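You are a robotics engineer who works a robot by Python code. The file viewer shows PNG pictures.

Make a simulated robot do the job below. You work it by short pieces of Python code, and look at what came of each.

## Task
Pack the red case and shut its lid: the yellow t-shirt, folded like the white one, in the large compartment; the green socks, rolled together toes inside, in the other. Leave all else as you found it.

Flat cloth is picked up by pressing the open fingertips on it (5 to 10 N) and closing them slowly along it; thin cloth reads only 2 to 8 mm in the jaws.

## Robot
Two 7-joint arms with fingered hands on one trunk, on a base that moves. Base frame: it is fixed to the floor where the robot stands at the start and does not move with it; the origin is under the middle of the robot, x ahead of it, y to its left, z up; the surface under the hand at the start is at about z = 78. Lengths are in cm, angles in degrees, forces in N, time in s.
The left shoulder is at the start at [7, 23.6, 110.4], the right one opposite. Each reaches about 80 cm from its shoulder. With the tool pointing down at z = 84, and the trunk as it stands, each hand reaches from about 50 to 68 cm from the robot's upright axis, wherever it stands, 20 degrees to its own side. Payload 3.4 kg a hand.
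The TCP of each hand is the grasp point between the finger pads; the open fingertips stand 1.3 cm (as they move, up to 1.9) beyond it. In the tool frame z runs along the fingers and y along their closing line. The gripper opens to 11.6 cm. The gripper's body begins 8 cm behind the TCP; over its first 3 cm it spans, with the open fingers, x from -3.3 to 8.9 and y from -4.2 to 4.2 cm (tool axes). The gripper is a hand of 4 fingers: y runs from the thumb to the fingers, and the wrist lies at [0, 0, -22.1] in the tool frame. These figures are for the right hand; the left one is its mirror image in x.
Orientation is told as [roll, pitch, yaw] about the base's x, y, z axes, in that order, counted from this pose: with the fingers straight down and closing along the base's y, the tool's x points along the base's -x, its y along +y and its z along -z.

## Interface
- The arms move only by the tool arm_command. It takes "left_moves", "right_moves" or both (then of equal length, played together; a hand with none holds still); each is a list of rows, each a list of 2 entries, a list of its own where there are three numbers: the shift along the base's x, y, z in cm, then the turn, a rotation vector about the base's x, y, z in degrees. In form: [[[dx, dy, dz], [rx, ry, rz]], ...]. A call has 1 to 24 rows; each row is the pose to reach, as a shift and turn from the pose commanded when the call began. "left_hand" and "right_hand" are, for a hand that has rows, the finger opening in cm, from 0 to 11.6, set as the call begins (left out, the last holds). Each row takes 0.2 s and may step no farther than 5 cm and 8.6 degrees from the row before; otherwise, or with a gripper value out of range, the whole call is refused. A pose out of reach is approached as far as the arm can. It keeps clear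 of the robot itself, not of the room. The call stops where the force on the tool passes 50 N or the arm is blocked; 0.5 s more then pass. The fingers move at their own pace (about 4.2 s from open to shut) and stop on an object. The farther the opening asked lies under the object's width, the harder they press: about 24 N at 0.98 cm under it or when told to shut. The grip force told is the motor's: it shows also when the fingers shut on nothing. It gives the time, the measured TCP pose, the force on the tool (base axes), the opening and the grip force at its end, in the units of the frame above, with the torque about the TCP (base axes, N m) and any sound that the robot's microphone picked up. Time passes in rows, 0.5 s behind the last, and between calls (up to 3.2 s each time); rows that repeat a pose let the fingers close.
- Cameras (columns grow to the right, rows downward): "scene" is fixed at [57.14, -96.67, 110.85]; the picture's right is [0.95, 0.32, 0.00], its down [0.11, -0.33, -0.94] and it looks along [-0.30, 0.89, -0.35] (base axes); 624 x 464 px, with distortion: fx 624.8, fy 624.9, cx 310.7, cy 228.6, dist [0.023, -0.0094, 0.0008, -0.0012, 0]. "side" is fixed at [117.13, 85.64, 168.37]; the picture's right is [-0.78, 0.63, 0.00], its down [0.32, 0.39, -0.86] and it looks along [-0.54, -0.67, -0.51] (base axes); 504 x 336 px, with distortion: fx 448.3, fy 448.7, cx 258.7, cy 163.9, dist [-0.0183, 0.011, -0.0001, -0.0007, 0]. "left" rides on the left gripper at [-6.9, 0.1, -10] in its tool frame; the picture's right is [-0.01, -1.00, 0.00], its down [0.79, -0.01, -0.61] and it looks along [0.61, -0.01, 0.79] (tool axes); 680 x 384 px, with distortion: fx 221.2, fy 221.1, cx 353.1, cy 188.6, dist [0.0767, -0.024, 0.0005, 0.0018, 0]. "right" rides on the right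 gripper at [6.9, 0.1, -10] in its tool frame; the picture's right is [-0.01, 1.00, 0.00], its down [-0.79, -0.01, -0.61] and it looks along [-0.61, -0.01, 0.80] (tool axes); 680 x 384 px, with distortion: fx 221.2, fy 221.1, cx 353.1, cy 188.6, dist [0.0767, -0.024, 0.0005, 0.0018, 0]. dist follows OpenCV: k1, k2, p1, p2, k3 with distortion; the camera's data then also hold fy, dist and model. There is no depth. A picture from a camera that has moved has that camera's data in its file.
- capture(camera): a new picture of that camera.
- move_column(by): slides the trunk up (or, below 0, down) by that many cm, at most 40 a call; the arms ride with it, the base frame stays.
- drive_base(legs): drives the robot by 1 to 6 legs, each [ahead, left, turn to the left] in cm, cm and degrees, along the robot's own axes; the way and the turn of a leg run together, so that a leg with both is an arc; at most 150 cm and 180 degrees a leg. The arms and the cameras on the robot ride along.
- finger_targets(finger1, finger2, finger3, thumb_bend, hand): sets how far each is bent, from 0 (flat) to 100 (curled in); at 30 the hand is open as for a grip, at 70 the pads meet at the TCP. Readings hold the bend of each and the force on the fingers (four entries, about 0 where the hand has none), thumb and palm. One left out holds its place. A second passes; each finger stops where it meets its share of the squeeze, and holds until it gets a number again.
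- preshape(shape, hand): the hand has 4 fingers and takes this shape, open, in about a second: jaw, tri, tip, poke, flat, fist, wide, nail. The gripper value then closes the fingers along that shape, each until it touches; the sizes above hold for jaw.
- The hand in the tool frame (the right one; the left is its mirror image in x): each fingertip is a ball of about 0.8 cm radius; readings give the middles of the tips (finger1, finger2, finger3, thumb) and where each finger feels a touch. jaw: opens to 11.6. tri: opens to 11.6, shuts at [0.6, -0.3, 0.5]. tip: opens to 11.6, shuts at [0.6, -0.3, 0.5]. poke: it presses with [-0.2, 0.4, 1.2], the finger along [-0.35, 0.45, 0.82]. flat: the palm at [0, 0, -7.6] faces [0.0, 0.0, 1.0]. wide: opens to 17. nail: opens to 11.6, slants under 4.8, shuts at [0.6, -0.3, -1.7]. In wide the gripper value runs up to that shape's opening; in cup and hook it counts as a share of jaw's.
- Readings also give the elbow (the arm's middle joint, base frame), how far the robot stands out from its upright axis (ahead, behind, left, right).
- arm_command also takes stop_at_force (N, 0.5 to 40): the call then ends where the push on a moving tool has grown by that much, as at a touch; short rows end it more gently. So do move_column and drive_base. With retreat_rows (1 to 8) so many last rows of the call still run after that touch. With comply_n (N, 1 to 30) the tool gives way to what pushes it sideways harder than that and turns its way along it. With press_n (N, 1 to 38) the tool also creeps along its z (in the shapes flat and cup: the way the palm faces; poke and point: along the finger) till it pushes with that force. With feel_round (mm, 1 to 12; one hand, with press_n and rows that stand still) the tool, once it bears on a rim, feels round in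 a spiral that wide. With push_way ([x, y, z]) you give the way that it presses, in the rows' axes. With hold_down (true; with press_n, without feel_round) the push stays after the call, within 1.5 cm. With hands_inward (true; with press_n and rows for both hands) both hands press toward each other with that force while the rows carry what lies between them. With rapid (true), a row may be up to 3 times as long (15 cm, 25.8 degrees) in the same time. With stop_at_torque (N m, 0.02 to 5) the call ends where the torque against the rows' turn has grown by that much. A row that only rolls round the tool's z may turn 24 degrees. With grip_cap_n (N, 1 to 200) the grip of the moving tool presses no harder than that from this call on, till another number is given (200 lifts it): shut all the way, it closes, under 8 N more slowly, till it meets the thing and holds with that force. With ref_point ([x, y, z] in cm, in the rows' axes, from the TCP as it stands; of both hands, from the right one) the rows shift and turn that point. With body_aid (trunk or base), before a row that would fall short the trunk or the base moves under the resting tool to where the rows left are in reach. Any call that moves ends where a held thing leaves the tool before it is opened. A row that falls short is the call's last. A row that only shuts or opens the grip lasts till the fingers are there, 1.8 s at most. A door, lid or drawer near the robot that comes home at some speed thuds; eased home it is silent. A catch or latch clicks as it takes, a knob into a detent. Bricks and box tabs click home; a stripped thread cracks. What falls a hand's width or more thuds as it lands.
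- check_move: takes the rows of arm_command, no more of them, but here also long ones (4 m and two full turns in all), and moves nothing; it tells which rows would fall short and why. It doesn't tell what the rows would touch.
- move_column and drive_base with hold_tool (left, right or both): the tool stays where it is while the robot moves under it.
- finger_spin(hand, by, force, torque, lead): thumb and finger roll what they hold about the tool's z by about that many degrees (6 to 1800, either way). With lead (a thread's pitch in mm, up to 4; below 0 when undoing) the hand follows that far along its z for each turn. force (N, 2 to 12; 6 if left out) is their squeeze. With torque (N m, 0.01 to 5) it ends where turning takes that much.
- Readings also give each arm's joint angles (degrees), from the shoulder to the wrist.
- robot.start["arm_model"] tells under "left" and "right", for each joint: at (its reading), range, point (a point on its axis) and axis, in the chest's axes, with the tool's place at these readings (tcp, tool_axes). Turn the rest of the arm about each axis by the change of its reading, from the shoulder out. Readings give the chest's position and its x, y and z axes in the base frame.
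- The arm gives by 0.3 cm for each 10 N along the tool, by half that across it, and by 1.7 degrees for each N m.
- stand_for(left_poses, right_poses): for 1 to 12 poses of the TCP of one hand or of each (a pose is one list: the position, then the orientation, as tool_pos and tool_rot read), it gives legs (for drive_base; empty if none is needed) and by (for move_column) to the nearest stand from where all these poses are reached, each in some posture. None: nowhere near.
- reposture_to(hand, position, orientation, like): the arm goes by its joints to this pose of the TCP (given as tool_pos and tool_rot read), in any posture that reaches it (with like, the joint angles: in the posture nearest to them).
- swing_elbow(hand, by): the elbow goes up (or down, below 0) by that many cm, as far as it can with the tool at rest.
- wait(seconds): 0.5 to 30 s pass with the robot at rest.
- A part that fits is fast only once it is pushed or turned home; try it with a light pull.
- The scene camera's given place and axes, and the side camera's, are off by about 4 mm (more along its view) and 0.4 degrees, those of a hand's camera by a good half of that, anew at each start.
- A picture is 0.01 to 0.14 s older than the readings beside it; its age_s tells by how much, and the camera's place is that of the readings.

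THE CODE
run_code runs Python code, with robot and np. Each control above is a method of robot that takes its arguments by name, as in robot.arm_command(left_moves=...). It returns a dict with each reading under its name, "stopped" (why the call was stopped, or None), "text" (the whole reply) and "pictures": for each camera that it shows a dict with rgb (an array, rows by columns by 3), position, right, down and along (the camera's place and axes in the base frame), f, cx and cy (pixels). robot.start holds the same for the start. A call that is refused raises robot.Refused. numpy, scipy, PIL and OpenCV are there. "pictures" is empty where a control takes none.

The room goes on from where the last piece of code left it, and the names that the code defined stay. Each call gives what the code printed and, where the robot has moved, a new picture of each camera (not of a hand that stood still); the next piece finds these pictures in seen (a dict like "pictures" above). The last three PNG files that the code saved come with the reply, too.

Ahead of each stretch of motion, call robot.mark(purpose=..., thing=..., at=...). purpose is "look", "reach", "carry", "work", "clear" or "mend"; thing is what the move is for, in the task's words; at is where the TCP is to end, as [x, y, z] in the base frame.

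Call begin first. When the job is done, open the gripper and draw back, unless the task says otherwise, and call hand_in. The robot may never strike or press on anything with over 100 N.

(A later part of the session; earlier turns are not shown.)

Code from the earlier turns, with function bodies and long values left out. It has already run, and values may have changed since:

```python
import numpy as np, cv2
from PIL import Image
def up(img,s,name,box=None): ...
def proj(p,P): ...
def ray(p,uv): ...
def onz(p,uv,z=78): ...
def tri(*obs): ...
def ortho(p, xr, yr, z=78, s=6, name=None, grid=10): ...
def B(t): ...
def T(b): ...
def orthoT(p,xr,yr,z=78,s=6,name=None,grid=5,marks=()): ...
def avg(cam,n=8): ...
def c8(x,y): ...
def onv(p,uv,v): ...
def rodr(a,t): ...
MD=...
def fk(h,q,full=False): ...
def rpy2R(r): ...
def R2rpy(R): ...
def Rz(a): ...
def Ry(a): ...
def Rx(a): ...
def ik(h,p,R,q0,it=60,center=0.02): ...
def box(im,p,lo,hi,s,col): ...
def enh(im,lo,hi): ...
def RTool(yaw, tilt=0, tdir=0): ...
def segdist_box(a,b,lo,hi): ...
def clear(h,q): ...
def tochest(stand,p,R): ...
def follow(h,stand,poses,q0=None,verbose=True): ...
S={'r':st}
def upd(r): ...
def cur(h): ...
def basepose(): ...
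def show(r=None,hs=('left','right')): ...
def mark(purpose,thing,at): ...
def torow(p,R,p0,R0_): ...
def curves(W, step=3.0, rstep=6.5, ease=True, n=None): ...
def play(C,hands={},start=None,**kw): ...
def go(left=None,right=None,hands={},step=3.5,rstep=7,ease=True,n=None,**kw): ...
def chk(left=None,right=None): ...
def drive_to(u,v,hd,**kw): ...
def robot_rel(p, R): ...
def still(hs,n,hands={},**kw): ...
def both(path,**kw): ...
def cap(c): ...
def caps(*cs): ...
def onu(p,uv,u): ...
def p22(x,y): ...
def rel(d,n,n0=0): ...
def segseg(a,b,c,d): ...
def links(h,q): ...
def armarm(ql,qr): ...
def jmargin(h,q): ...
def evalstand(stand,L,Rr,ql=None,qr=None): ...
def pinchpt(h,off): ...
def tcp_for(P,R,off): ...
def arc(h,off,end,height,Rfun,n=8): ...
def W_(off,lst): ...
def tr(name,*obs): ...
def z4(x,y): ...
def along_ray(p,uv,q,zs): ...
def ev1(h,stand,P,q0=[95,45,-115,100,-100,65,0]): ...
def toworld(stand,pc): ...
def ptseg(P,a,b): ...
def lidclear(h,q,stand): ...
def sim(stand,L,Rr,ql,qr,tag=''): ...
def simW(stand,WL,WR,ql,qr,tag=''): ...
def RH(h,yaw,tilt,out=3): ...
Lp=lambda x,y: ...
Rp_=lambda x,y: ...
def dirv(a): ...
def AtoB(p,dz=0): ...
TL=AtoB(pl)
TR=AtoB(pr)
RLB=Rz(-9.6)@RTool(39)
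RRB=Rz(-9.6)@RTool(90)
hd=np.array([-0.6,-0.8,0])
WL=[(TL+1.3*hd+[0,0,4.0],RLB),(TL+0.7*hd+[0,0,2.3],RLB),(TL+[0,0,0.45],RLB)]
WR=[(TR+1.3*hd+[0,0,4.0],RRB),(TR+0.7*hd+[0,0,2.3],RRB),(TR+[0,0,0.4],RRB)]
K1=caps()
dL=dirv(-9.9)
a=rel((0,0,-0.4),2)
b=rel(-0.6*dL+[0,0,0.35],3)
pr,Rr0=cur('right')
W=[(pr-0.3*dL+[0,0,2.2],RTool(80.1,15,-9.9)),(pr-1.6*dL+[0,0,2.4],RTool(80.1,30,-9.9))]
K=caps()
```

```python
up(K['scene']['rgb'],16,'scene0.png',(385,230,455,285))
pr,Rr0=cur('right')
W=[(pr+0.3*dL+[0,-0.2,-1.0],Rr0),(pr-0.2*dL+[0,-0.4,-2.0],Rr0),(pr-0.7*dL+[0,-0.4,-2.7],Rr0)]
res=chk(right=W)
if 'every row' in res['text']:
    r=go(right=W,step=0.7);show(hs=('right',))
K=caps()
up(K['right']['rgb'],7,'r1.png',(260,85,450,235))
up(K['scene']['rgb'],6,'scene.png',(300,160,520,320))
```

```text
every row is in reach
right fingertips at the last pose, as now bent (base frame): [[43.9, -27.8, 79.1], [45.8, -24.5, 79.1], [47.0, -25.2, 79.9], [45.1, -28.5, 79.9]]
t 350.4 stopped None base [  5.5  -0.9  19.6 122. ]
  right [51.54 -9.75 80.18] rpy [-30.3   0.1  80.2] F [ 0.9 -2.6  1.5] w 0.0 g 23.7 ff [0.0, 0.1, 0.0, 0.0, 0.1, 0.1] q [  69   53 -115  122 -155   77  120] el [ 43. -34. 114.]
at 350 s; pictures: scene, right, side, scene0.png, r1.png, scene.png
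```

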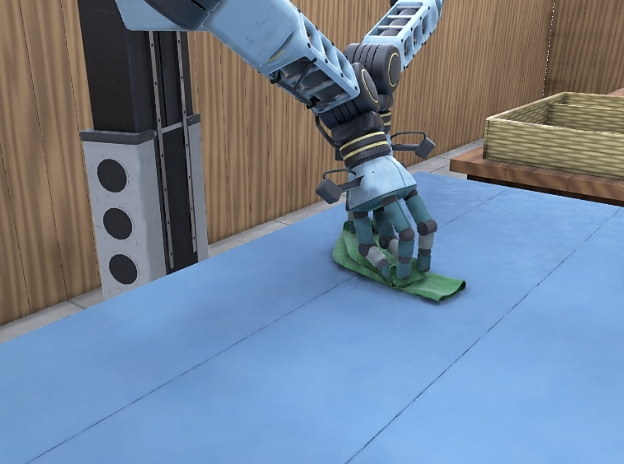

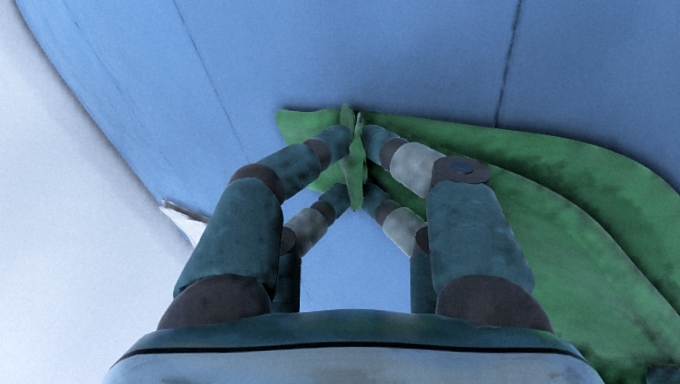

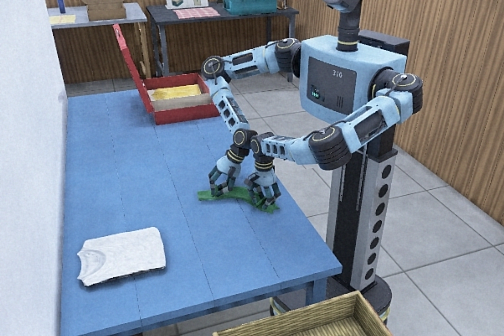

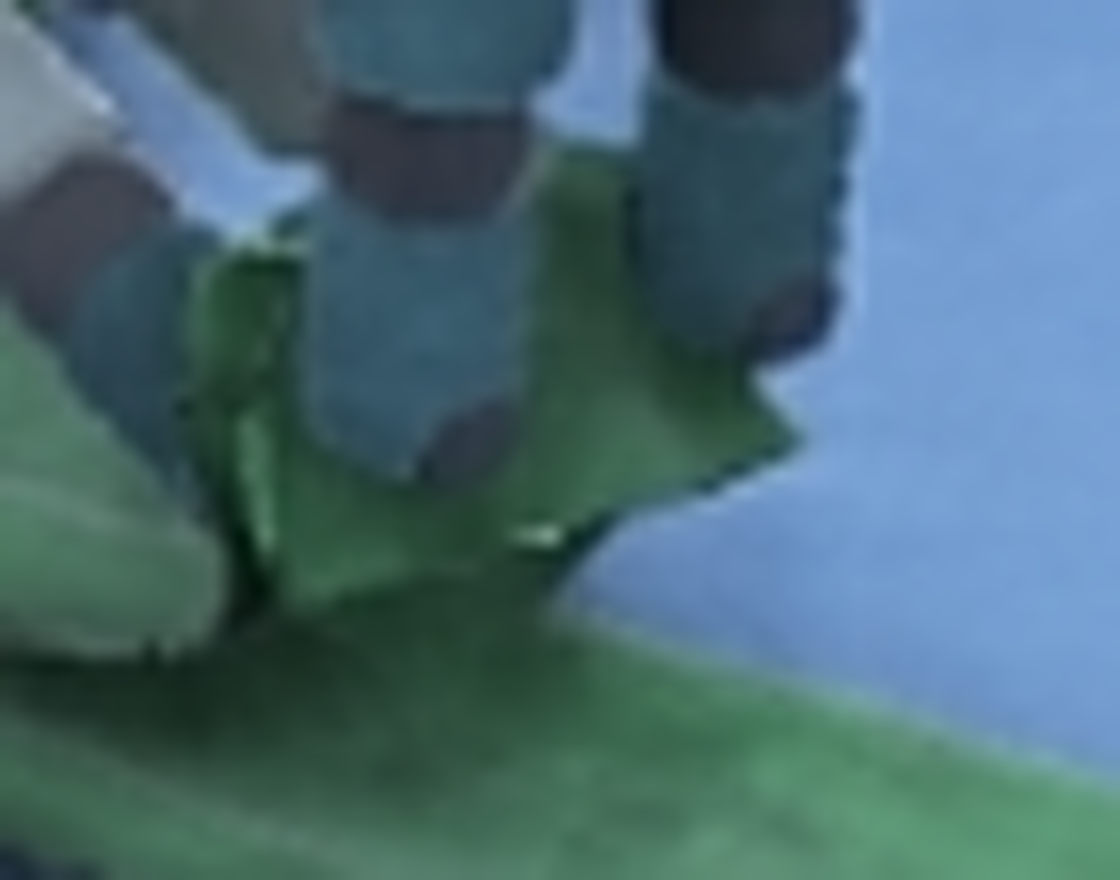

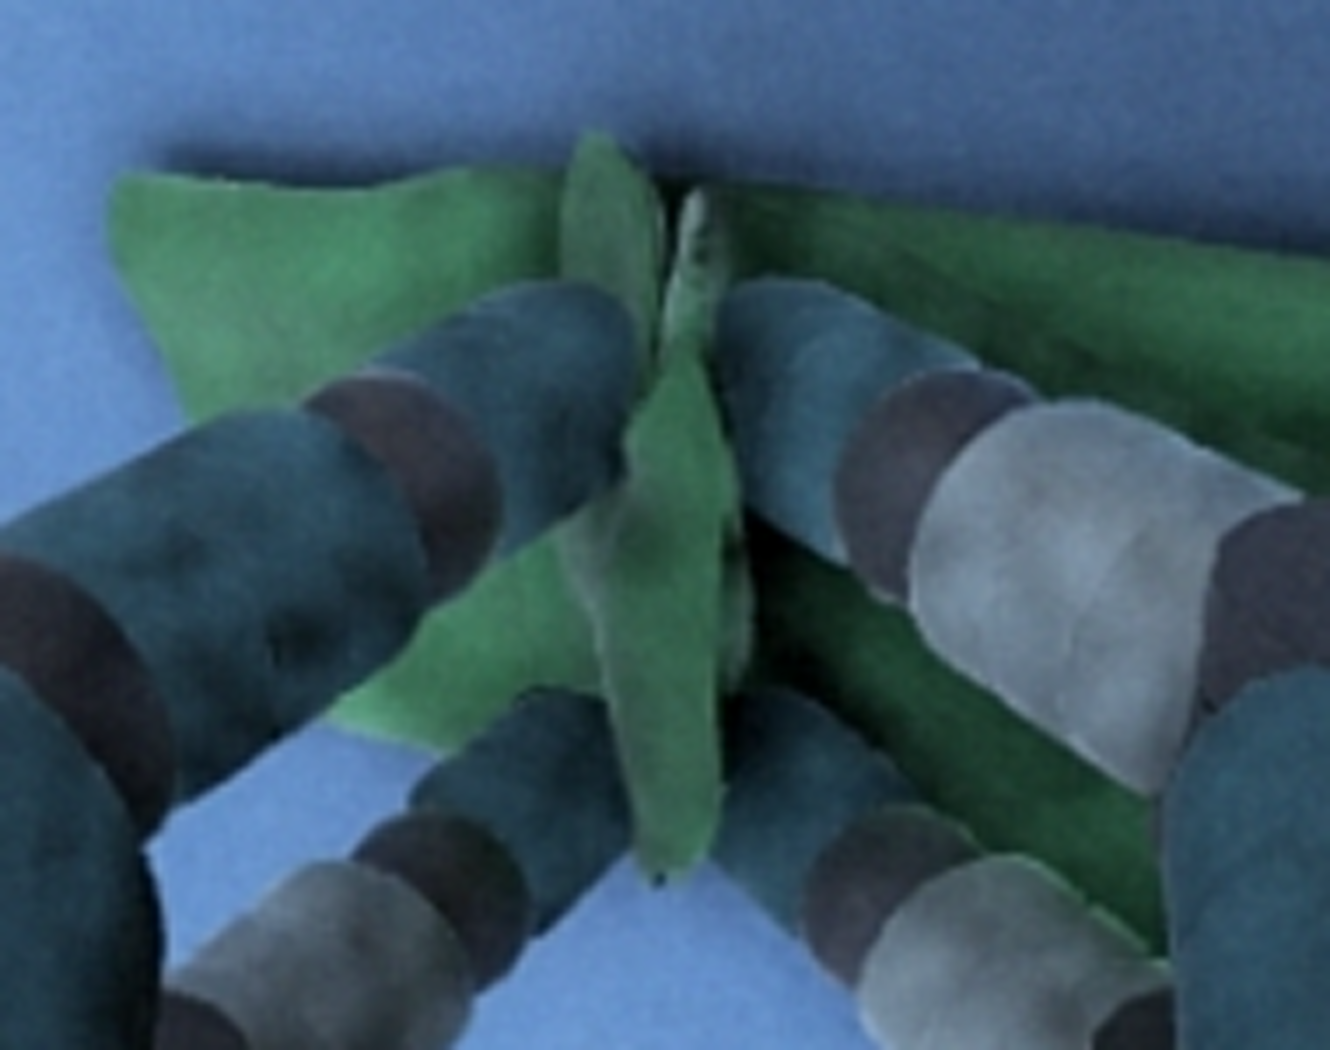

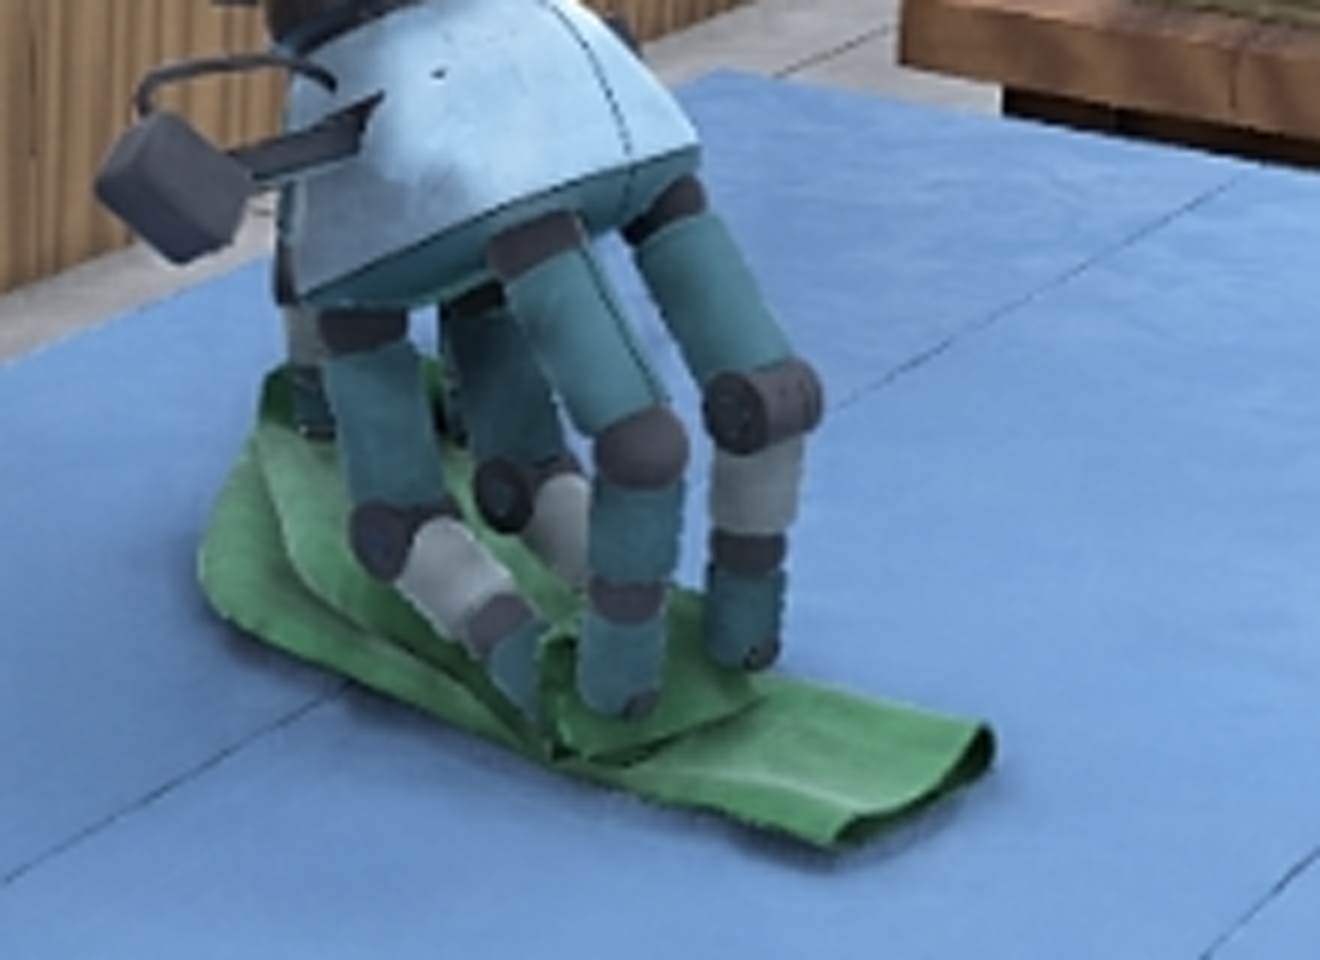

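```python
pr,Rr0=cur('right')
F0=pinchpt('right',(0,-0.9,0.5));print(F0)
OFFF=(0,-1.8,0.5)
# open about the far tips, then lean back
W=[(tcp_for(F0+0.2*dL+[0,0,0.1],RTool(80.1,20,-9.9),(0,-1.3,0.5)),RTool(80.1,20,-9.9)),(tcp_for(F0+0.35*dL+[0,0,-0.3],RTool(80.1,0,-9.9),OFFF),RTool(80.1,0,-9.9)),(tcp_for(F0+0.5*dL+[0,0,-0.72],RTool(80.1,-22,-9.9),OFFF),RTool(80.1,-22,-9.9))]
r=go(right=W,hands={'right':2.0},rstep=6.5);show(hs=('right',));print(pinchpt('right',OFFF))
K=caps()
up(K['right']['rgb'],7,'r1.png',(260,85,450,235))
up(K['scene']['rgb'],6,'scene.png',(300,160,520,320))
```

```text
[52.55007103 -9.92217522 80.20237705]
t 353.1 stopped None base [  5.5  -0.9  19.6 122. ]
  right [51.53 -9.69 80.52] rpy [22.4  0.  80. ] F [ 0.7 -0.9 -0.1] w 1.46 g 0.3 ff [0.1, 0.0, 0.0, 0.0, 0.0, 0.0] q [  72   51 -103   87  -79   72   62] el [ 44. -33. 115.]
[52.97631765 -9.94303197 79.37180031]
at 353 s; pictures: scene, right, side, r1.png, scene.png
```

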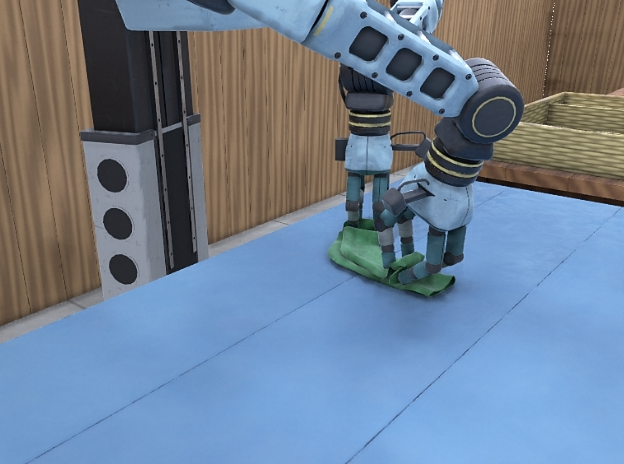

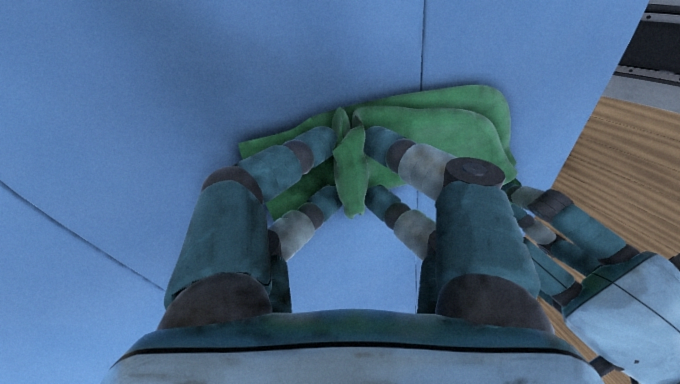

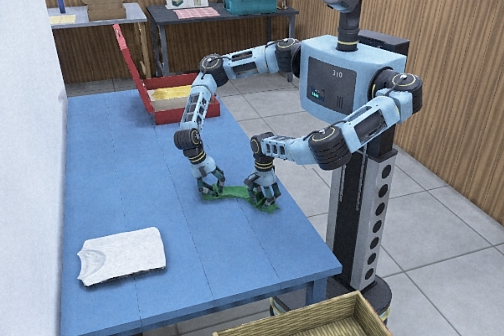

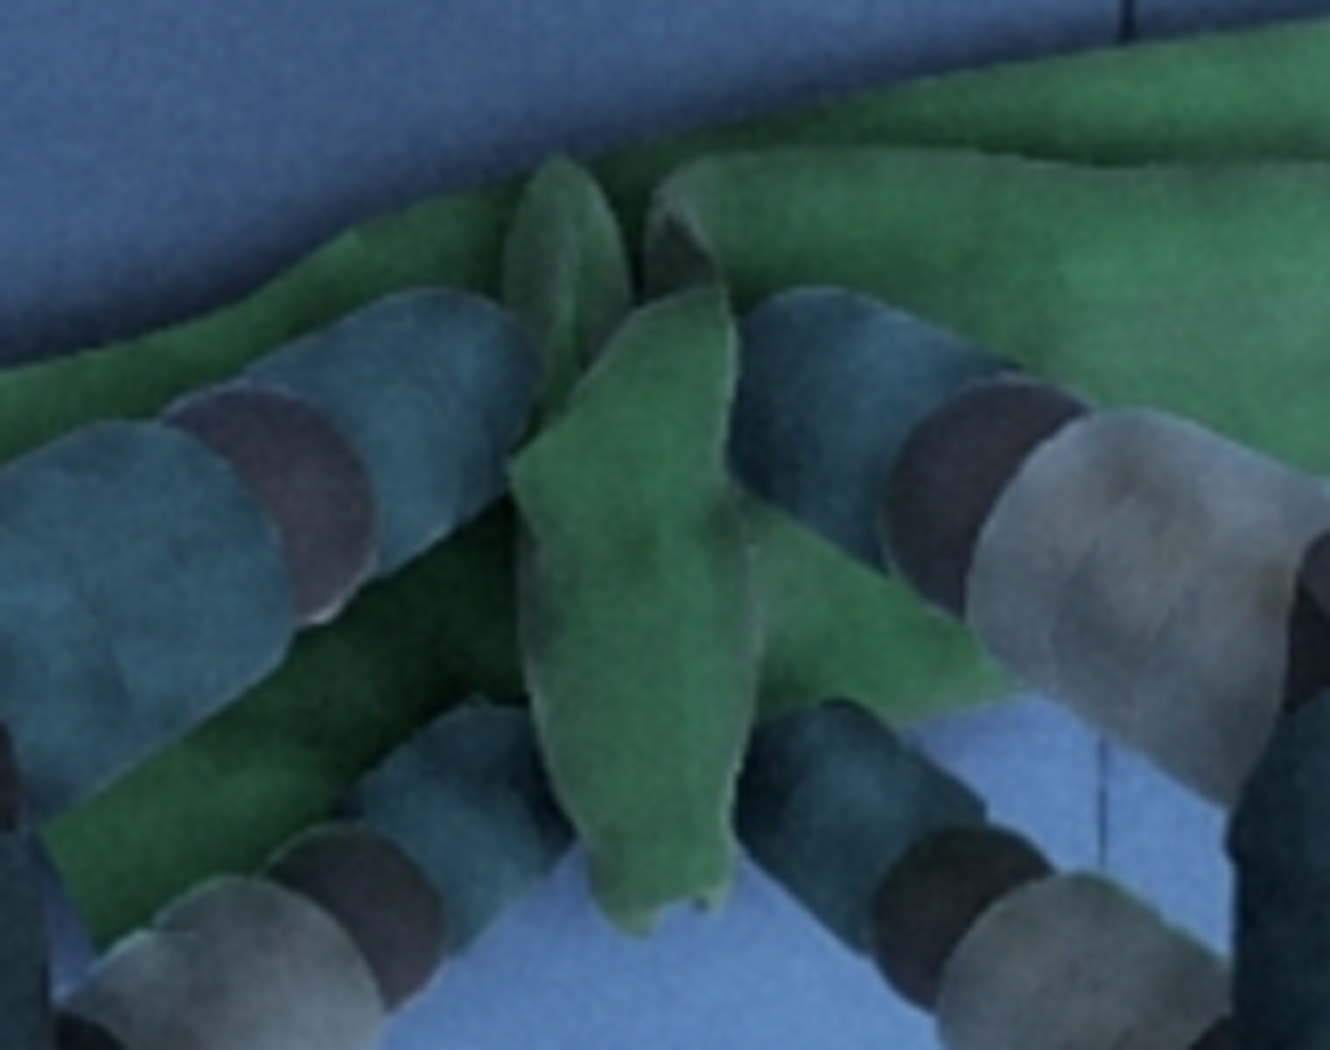

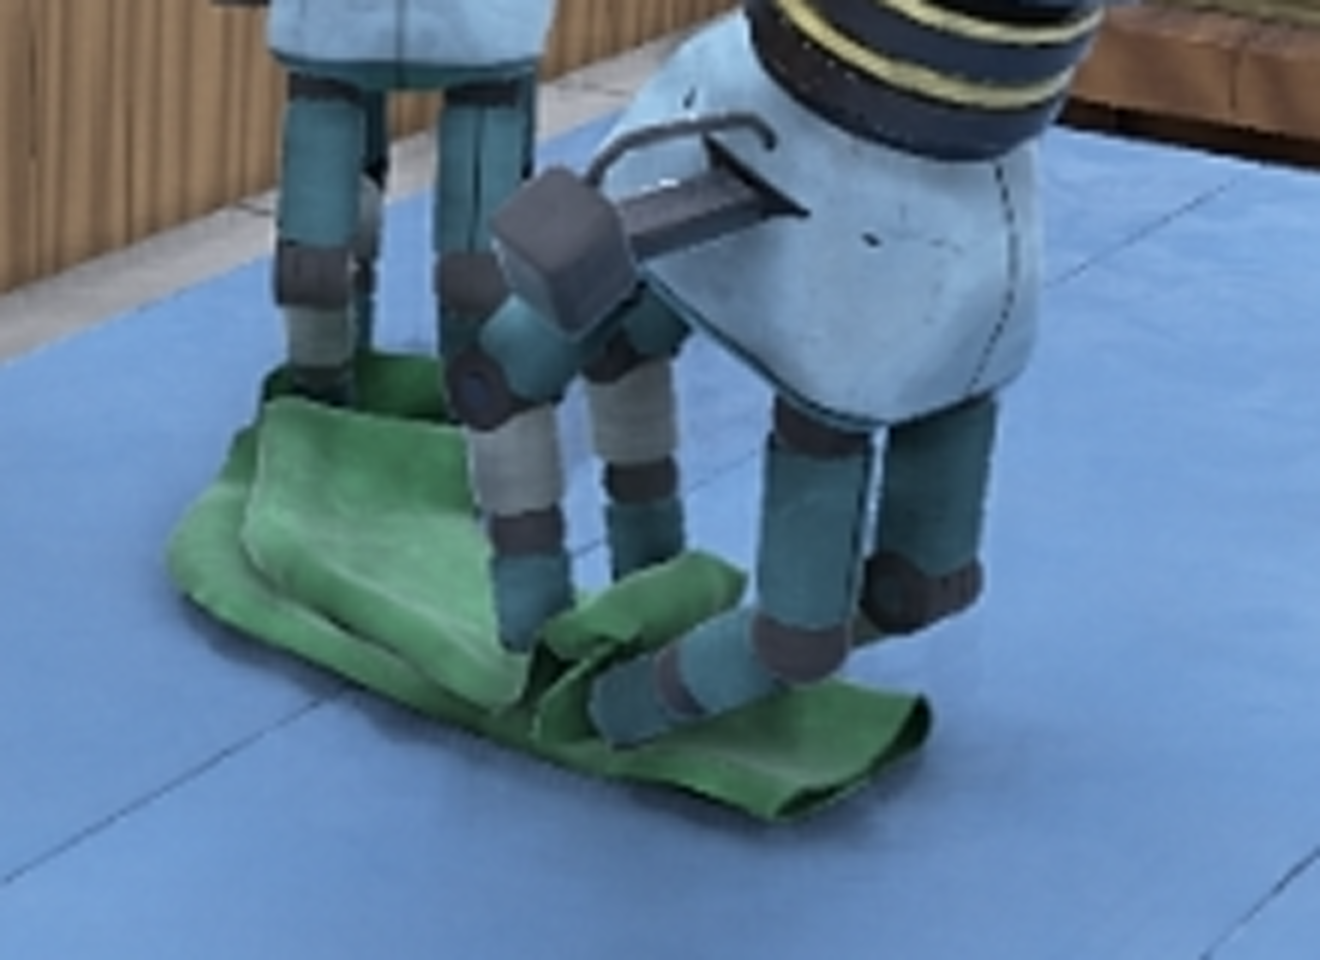

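```python
show()
pr,Rr0=cur('right')
r=go(right=[(pr+0.3*dL+[0,0,-0.3],Rr0),(pr+2.3*dL+[0,0,-0.3],Rr0)],step=0.6);show(hs=('right',))
K=caps()
up(K['right']['rgb'],7,'r1.png',(260,85,450,235))
up(K['scene']['rgb'],6,'scene.png',(300,160,520,320))
up(K['left']['rgb'],2,'l1.png')
```

```text
t 353.1 stopped None base [  5.5  -0.9  19.6 122. ]
  left [37.85  2.13 79.65] rpy [ 0.1 -0.3 29.1] F [-0.9  0.   2.7] w 2.73 g 0.4 ff [0.0, 0.0, 0.0, 0.1, 0.1, 0.0] q [  72   -1 -111   91 -110   71   18] el [ 29.  29. 113.]
  right [51.53 -9.69 80.52] rpy [22.4  0.  80. ] F [ 0.7 -0.9 -0.1] w 1.46 g 0.3 ff [0.1, 0.0, 0.0, 0.0, 0.0, 0.0] q [  72   51 -103   87  -79   72   62] el [ 44. -33. 115.]
t 354.8 stopped None base [  5.5  -0.9  19.6 122. ]
  right [ 53.84 -10.14  80.23] rpy [22.4  0.  80.1] F [ 0.5 -0.9  0. ] w 1.47 g 0.3 ff [0.0, 0.0, 0.0, 0.0, 0.1, 0.0] q [  72   48 -102   80  -78   74   57] el [ 44. -32. 115.]
at 355 s; pictures: scene, right, side, r1.png, scene.png, l1.png
```

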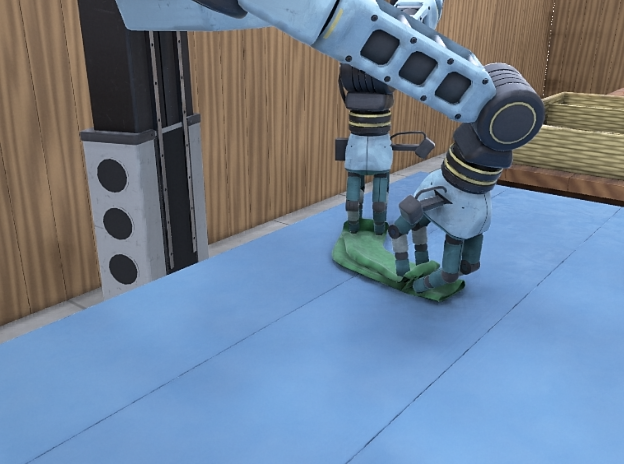

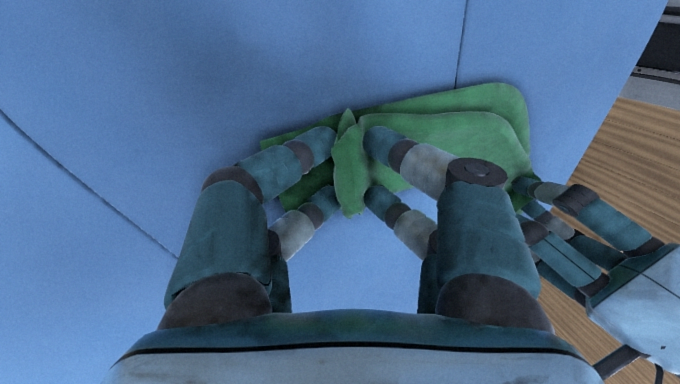

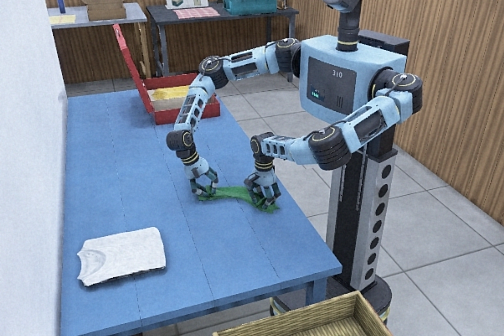

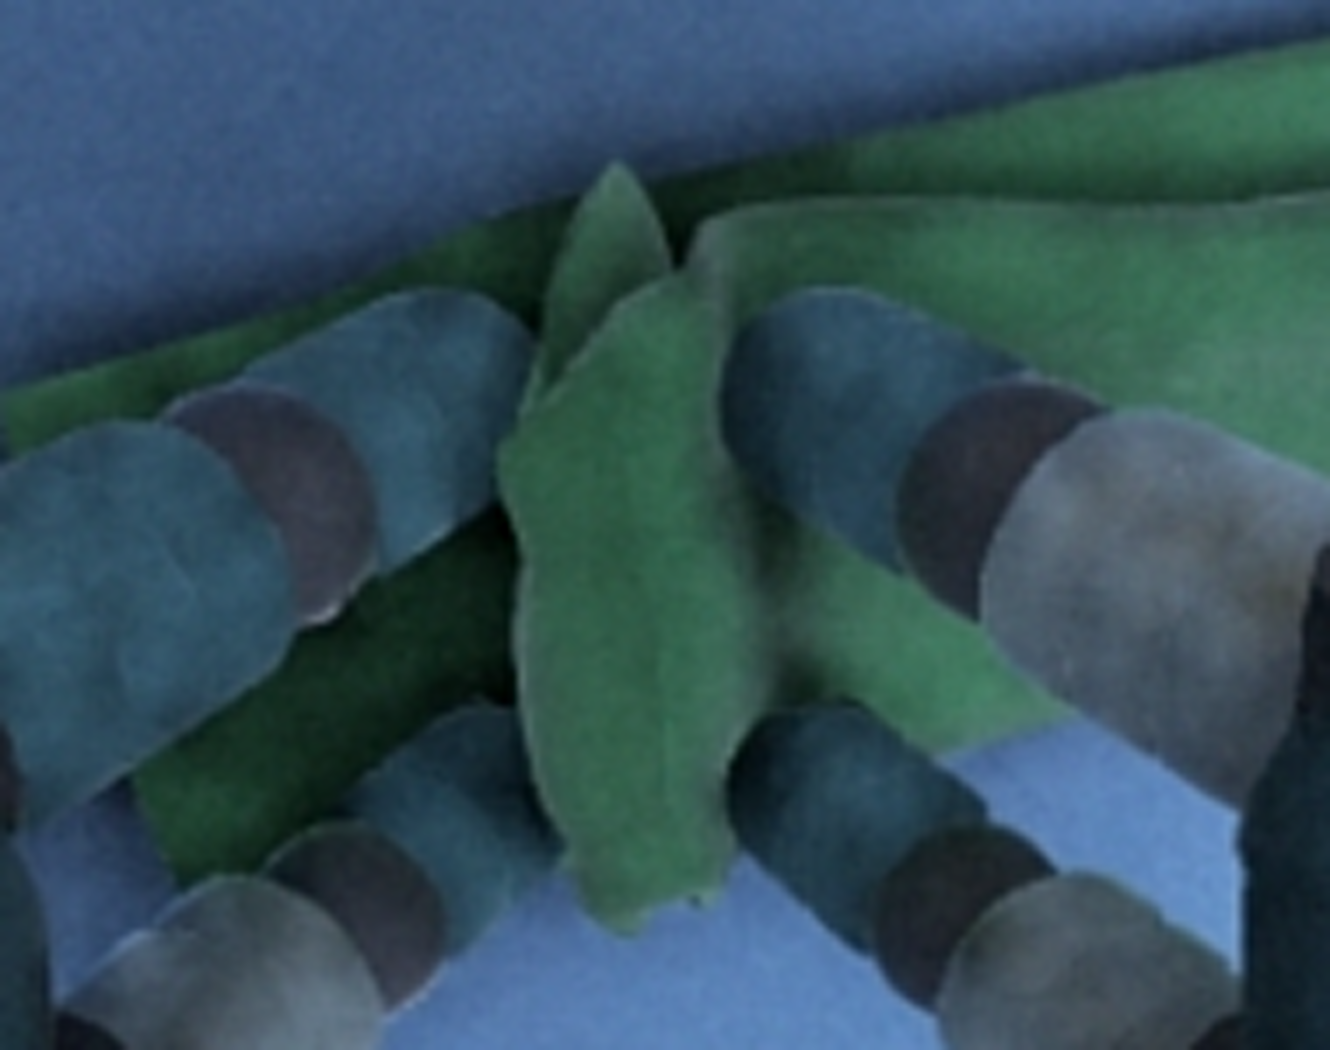

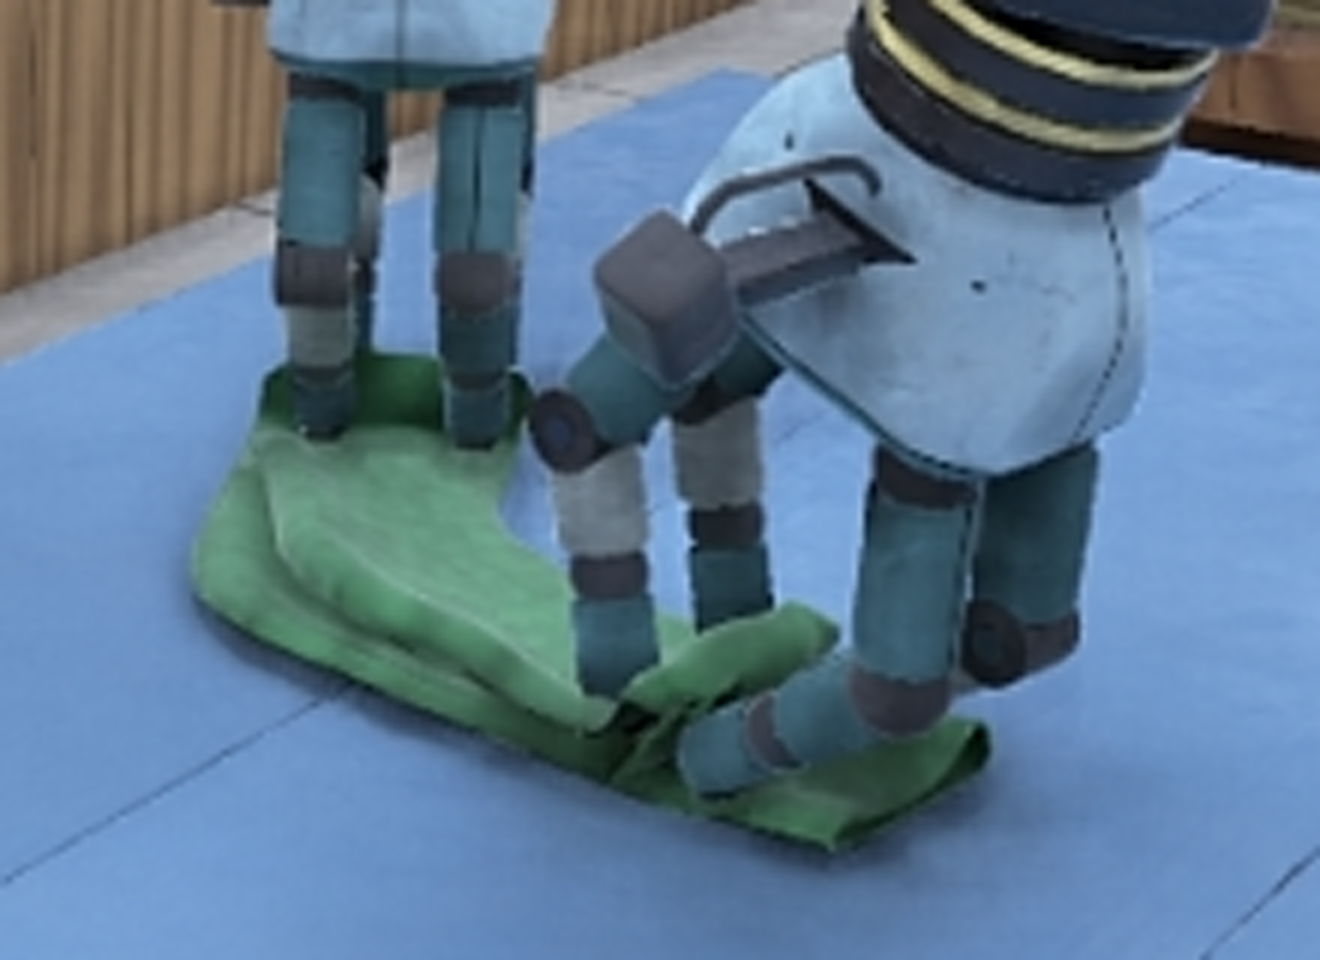

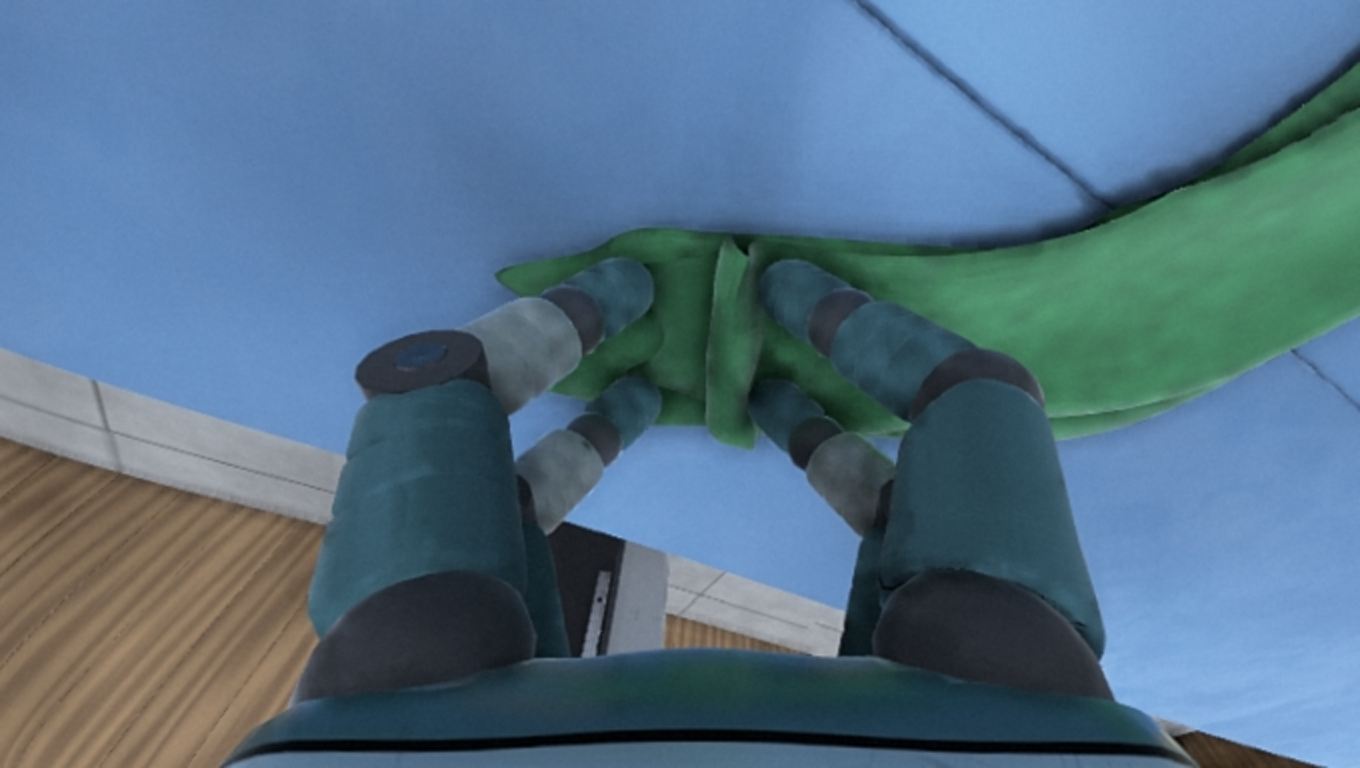

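```python
def RG(al,th,flip=False): return RTool(al+90+(180 if flip else 0),th,al+180)
print(MD['left']['rng'].round(0).tolist())
r=S['r'];ql0=np.array(r['left_joint angles']);qr0=np.array(r['right_joint angles'])
path=[((38,1.5),-61),((40.5,-3),-55),((43.5,-7),-35),((48,-8.5),-12),((55,-9.7),-10)]
for st in [basepose(),(5.5,-0.9,19.6,114),(0,-12,10,118),(-3,-18,0,118),(0,-25,0,118)]:
    print(np.round(st,0))
    for h,fl,q0 in (('left',False,ql0),('right',True,[75,50,-105,100,-105,65,-50])):
        out=[]
        for (u,v),al in path:
            e=[]
            for seq in ([0,-18,-35],[0,20,38,52]):
                o=follow(h,st,[(np.array([u,v,81.5]),RG(al,t,fl)) for t in seq],q0,False)
                e.append('%.0f/%.0f'%(max(x[1] for x in o),min(x[2] for x in o)))
            out.append(' '.join(e))
        print('  ',h,' | '.join(out))
```

```text
[[-66.0, 170.0], [-23.0, 147.0], [-147.0, 147.0], [2.0, 144.0], [-164.0, 164.0], [-115.0, 115.0], [-172.0, 172.0]]
[  5.  -1.  20. 122.]
   left 0/11 23/7 | 0/11 30/7 | 2/9 30/8 | 15/9 35/9 | 21/8 39/10
   right 0/12 0/12 | 0/12 0/12 | 0/10 0/14 | 0/10 0/18 | 0/15 1/17
[  6.  -1.  20. 114.]
   left 0/10 21/11 | 0/10 31/10 | 0/7 33/11 | 11/8 28/11 | 20/11 37/12
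   right 0/10 0/12 | 0/10 0/12 | 0/7 0/14 | 0/8 0/18 | 0/13 0/21
[  0 -12  10 118]
   left 0/15 0/12 | 0/15 14/10 | 0/14 12/11 | 0/15 13/11 | 1/11 20/11
   right 4/10 0/15 | 0/13 0/16 | 0/15 0/16 | 0/16 5/13 | 0/17 11/14
[ -3 -18   0 118]
   left 0/19 0/16 | 0/18 0/13 | 0/16 5/12 | 0/17 10/12 | 0/16 16/14
   right 33/9 10/11 | 22/9 0/11 | 3/10 5/11 | 0/12 13/11 | 7/11 19/11
[  0 -25   0 118]
   left 0/20 0/19 | 0/19 0/17 | 0/16 1/13 | 0/16 5/14 | 0/20 12/15
   right 46/8 22/9 | 36/8 16/10 | 21/8 9/10 | 12/10 14/11 | 15/10 19/11
at 355 s; pictures: none, as the robot has not moved
```

```python
pr,Rr0=cur('right');pl,Rl0=cur('left')
dF=dirv(-61)
toe=np.array([35.4,6.5,0])
Pg=toe+4.4*dF
WR=[(pr+1.0*dL+[0,0,0.7],RTool(80,-16,-9.9)),(pr+1.6*dL+[0,0,3.5],RTool(84,-8,-9.9)),((51,-7,88),RTool(125)),((43,-1,88),RTool(175)),((Pg[0],Pg[1],85),RG(-61,0,True))]
WL=[(pl+[0,0,0.8],Rl0),(pl+[0,0.5,4.5],Rl0),((41,11,89),RTool(40)),((46,21,92),RTool(52)),((49,27,93),RTool(60))]
r=S['r'];simW(basepose(),[cur('left')]+WL,[cur('right')]+WR,np.array(r['left_joint angles']),np.array(r['right_joint angles']))
res=chk(left=WL,right=WR)
if 'every row' in res['text']:
    mark('reach','toes of the green socks',(Pg[0],Pg[1],79.6))
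    C=curves({'left':[(pl,Rl0)]+[(np.array(p,float),R) for p,R in WL],'right':[(pr,Rr0)]+[(np.array(p,float),R) for p,R in WR]},3.0,7.5)
    C['left']=[(pl+[0,0,0.1],Rl0)]*2+C['left'];C['right']=[(pr+[0,0,0.1],Rr0)]*2+C['right']
    print(len(C['left']))
    r=play(C,hands={'left':4.5,'right':4.4});show()
K=caps()
up(K['right']['rgb'],2,'r1.png')
up(K['scene']['rgb'],6,'scene.png',(300,160,520,320))
a=orthoT(K['right'],(28,62),(-18,14),z=79,s=22,grid=2);b=orthoT(K['left'],(28,62),(-18,14),z=79,s=22,grid=2)
Image.fromarray(np.hstack([a,b])).save('or.png')
```

```text
err 0.0 0.0 chest 12.5 11.7 armarm 9.6 lid 43.6 76.8 q [ 87  31 -98  88 -93  81   8] [  72   35 -103  123 -115   79   -8]
every row is in reach
left fingertips at the last pose, as now bent (base frame): [[55.3, 11.9, 92.4], [52.4, 9.4, 92.5], [55.1, 6.2, 92.5], [58.0, 8.7, 92.5]]
right fingertips at the last pose, as now bent (base frame): [[38.3, -11.0, 84.5], [34.6, -11.7, 84.5], [34.1, -9.0, 84.5], [37.9, -8.3, 84.6]]
23
t 360.1 stopped None base [  5.5  -0.9  19.6 122.1]
  left [48.92 27.08 92.92] rpy [-0.3  0.3 60.1] F [-0.3  0.4 -0.6] w 4.36 g 0.1 ff [0.0, 0.0, 0.1, 0.0, 0.1, 0.1] q [ 87  32 -98  89 -92  80   8] el [ 23.  43. 120.]
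  right [37.44  2.71 84.98] rpy [  -0.3    0.  -151. ] F [-1.2  2.4  1.4] w 4.39 g 0.0 ff [0.1, 0.0, 0.1, 0.0, 0.0, 0.1] q [  82   33 -112  123 -111   72   -4] el [ 47. -25. 118.]
at 360 s; pictures: scene, right, left, side, r1.png, scene.png, or.png
```

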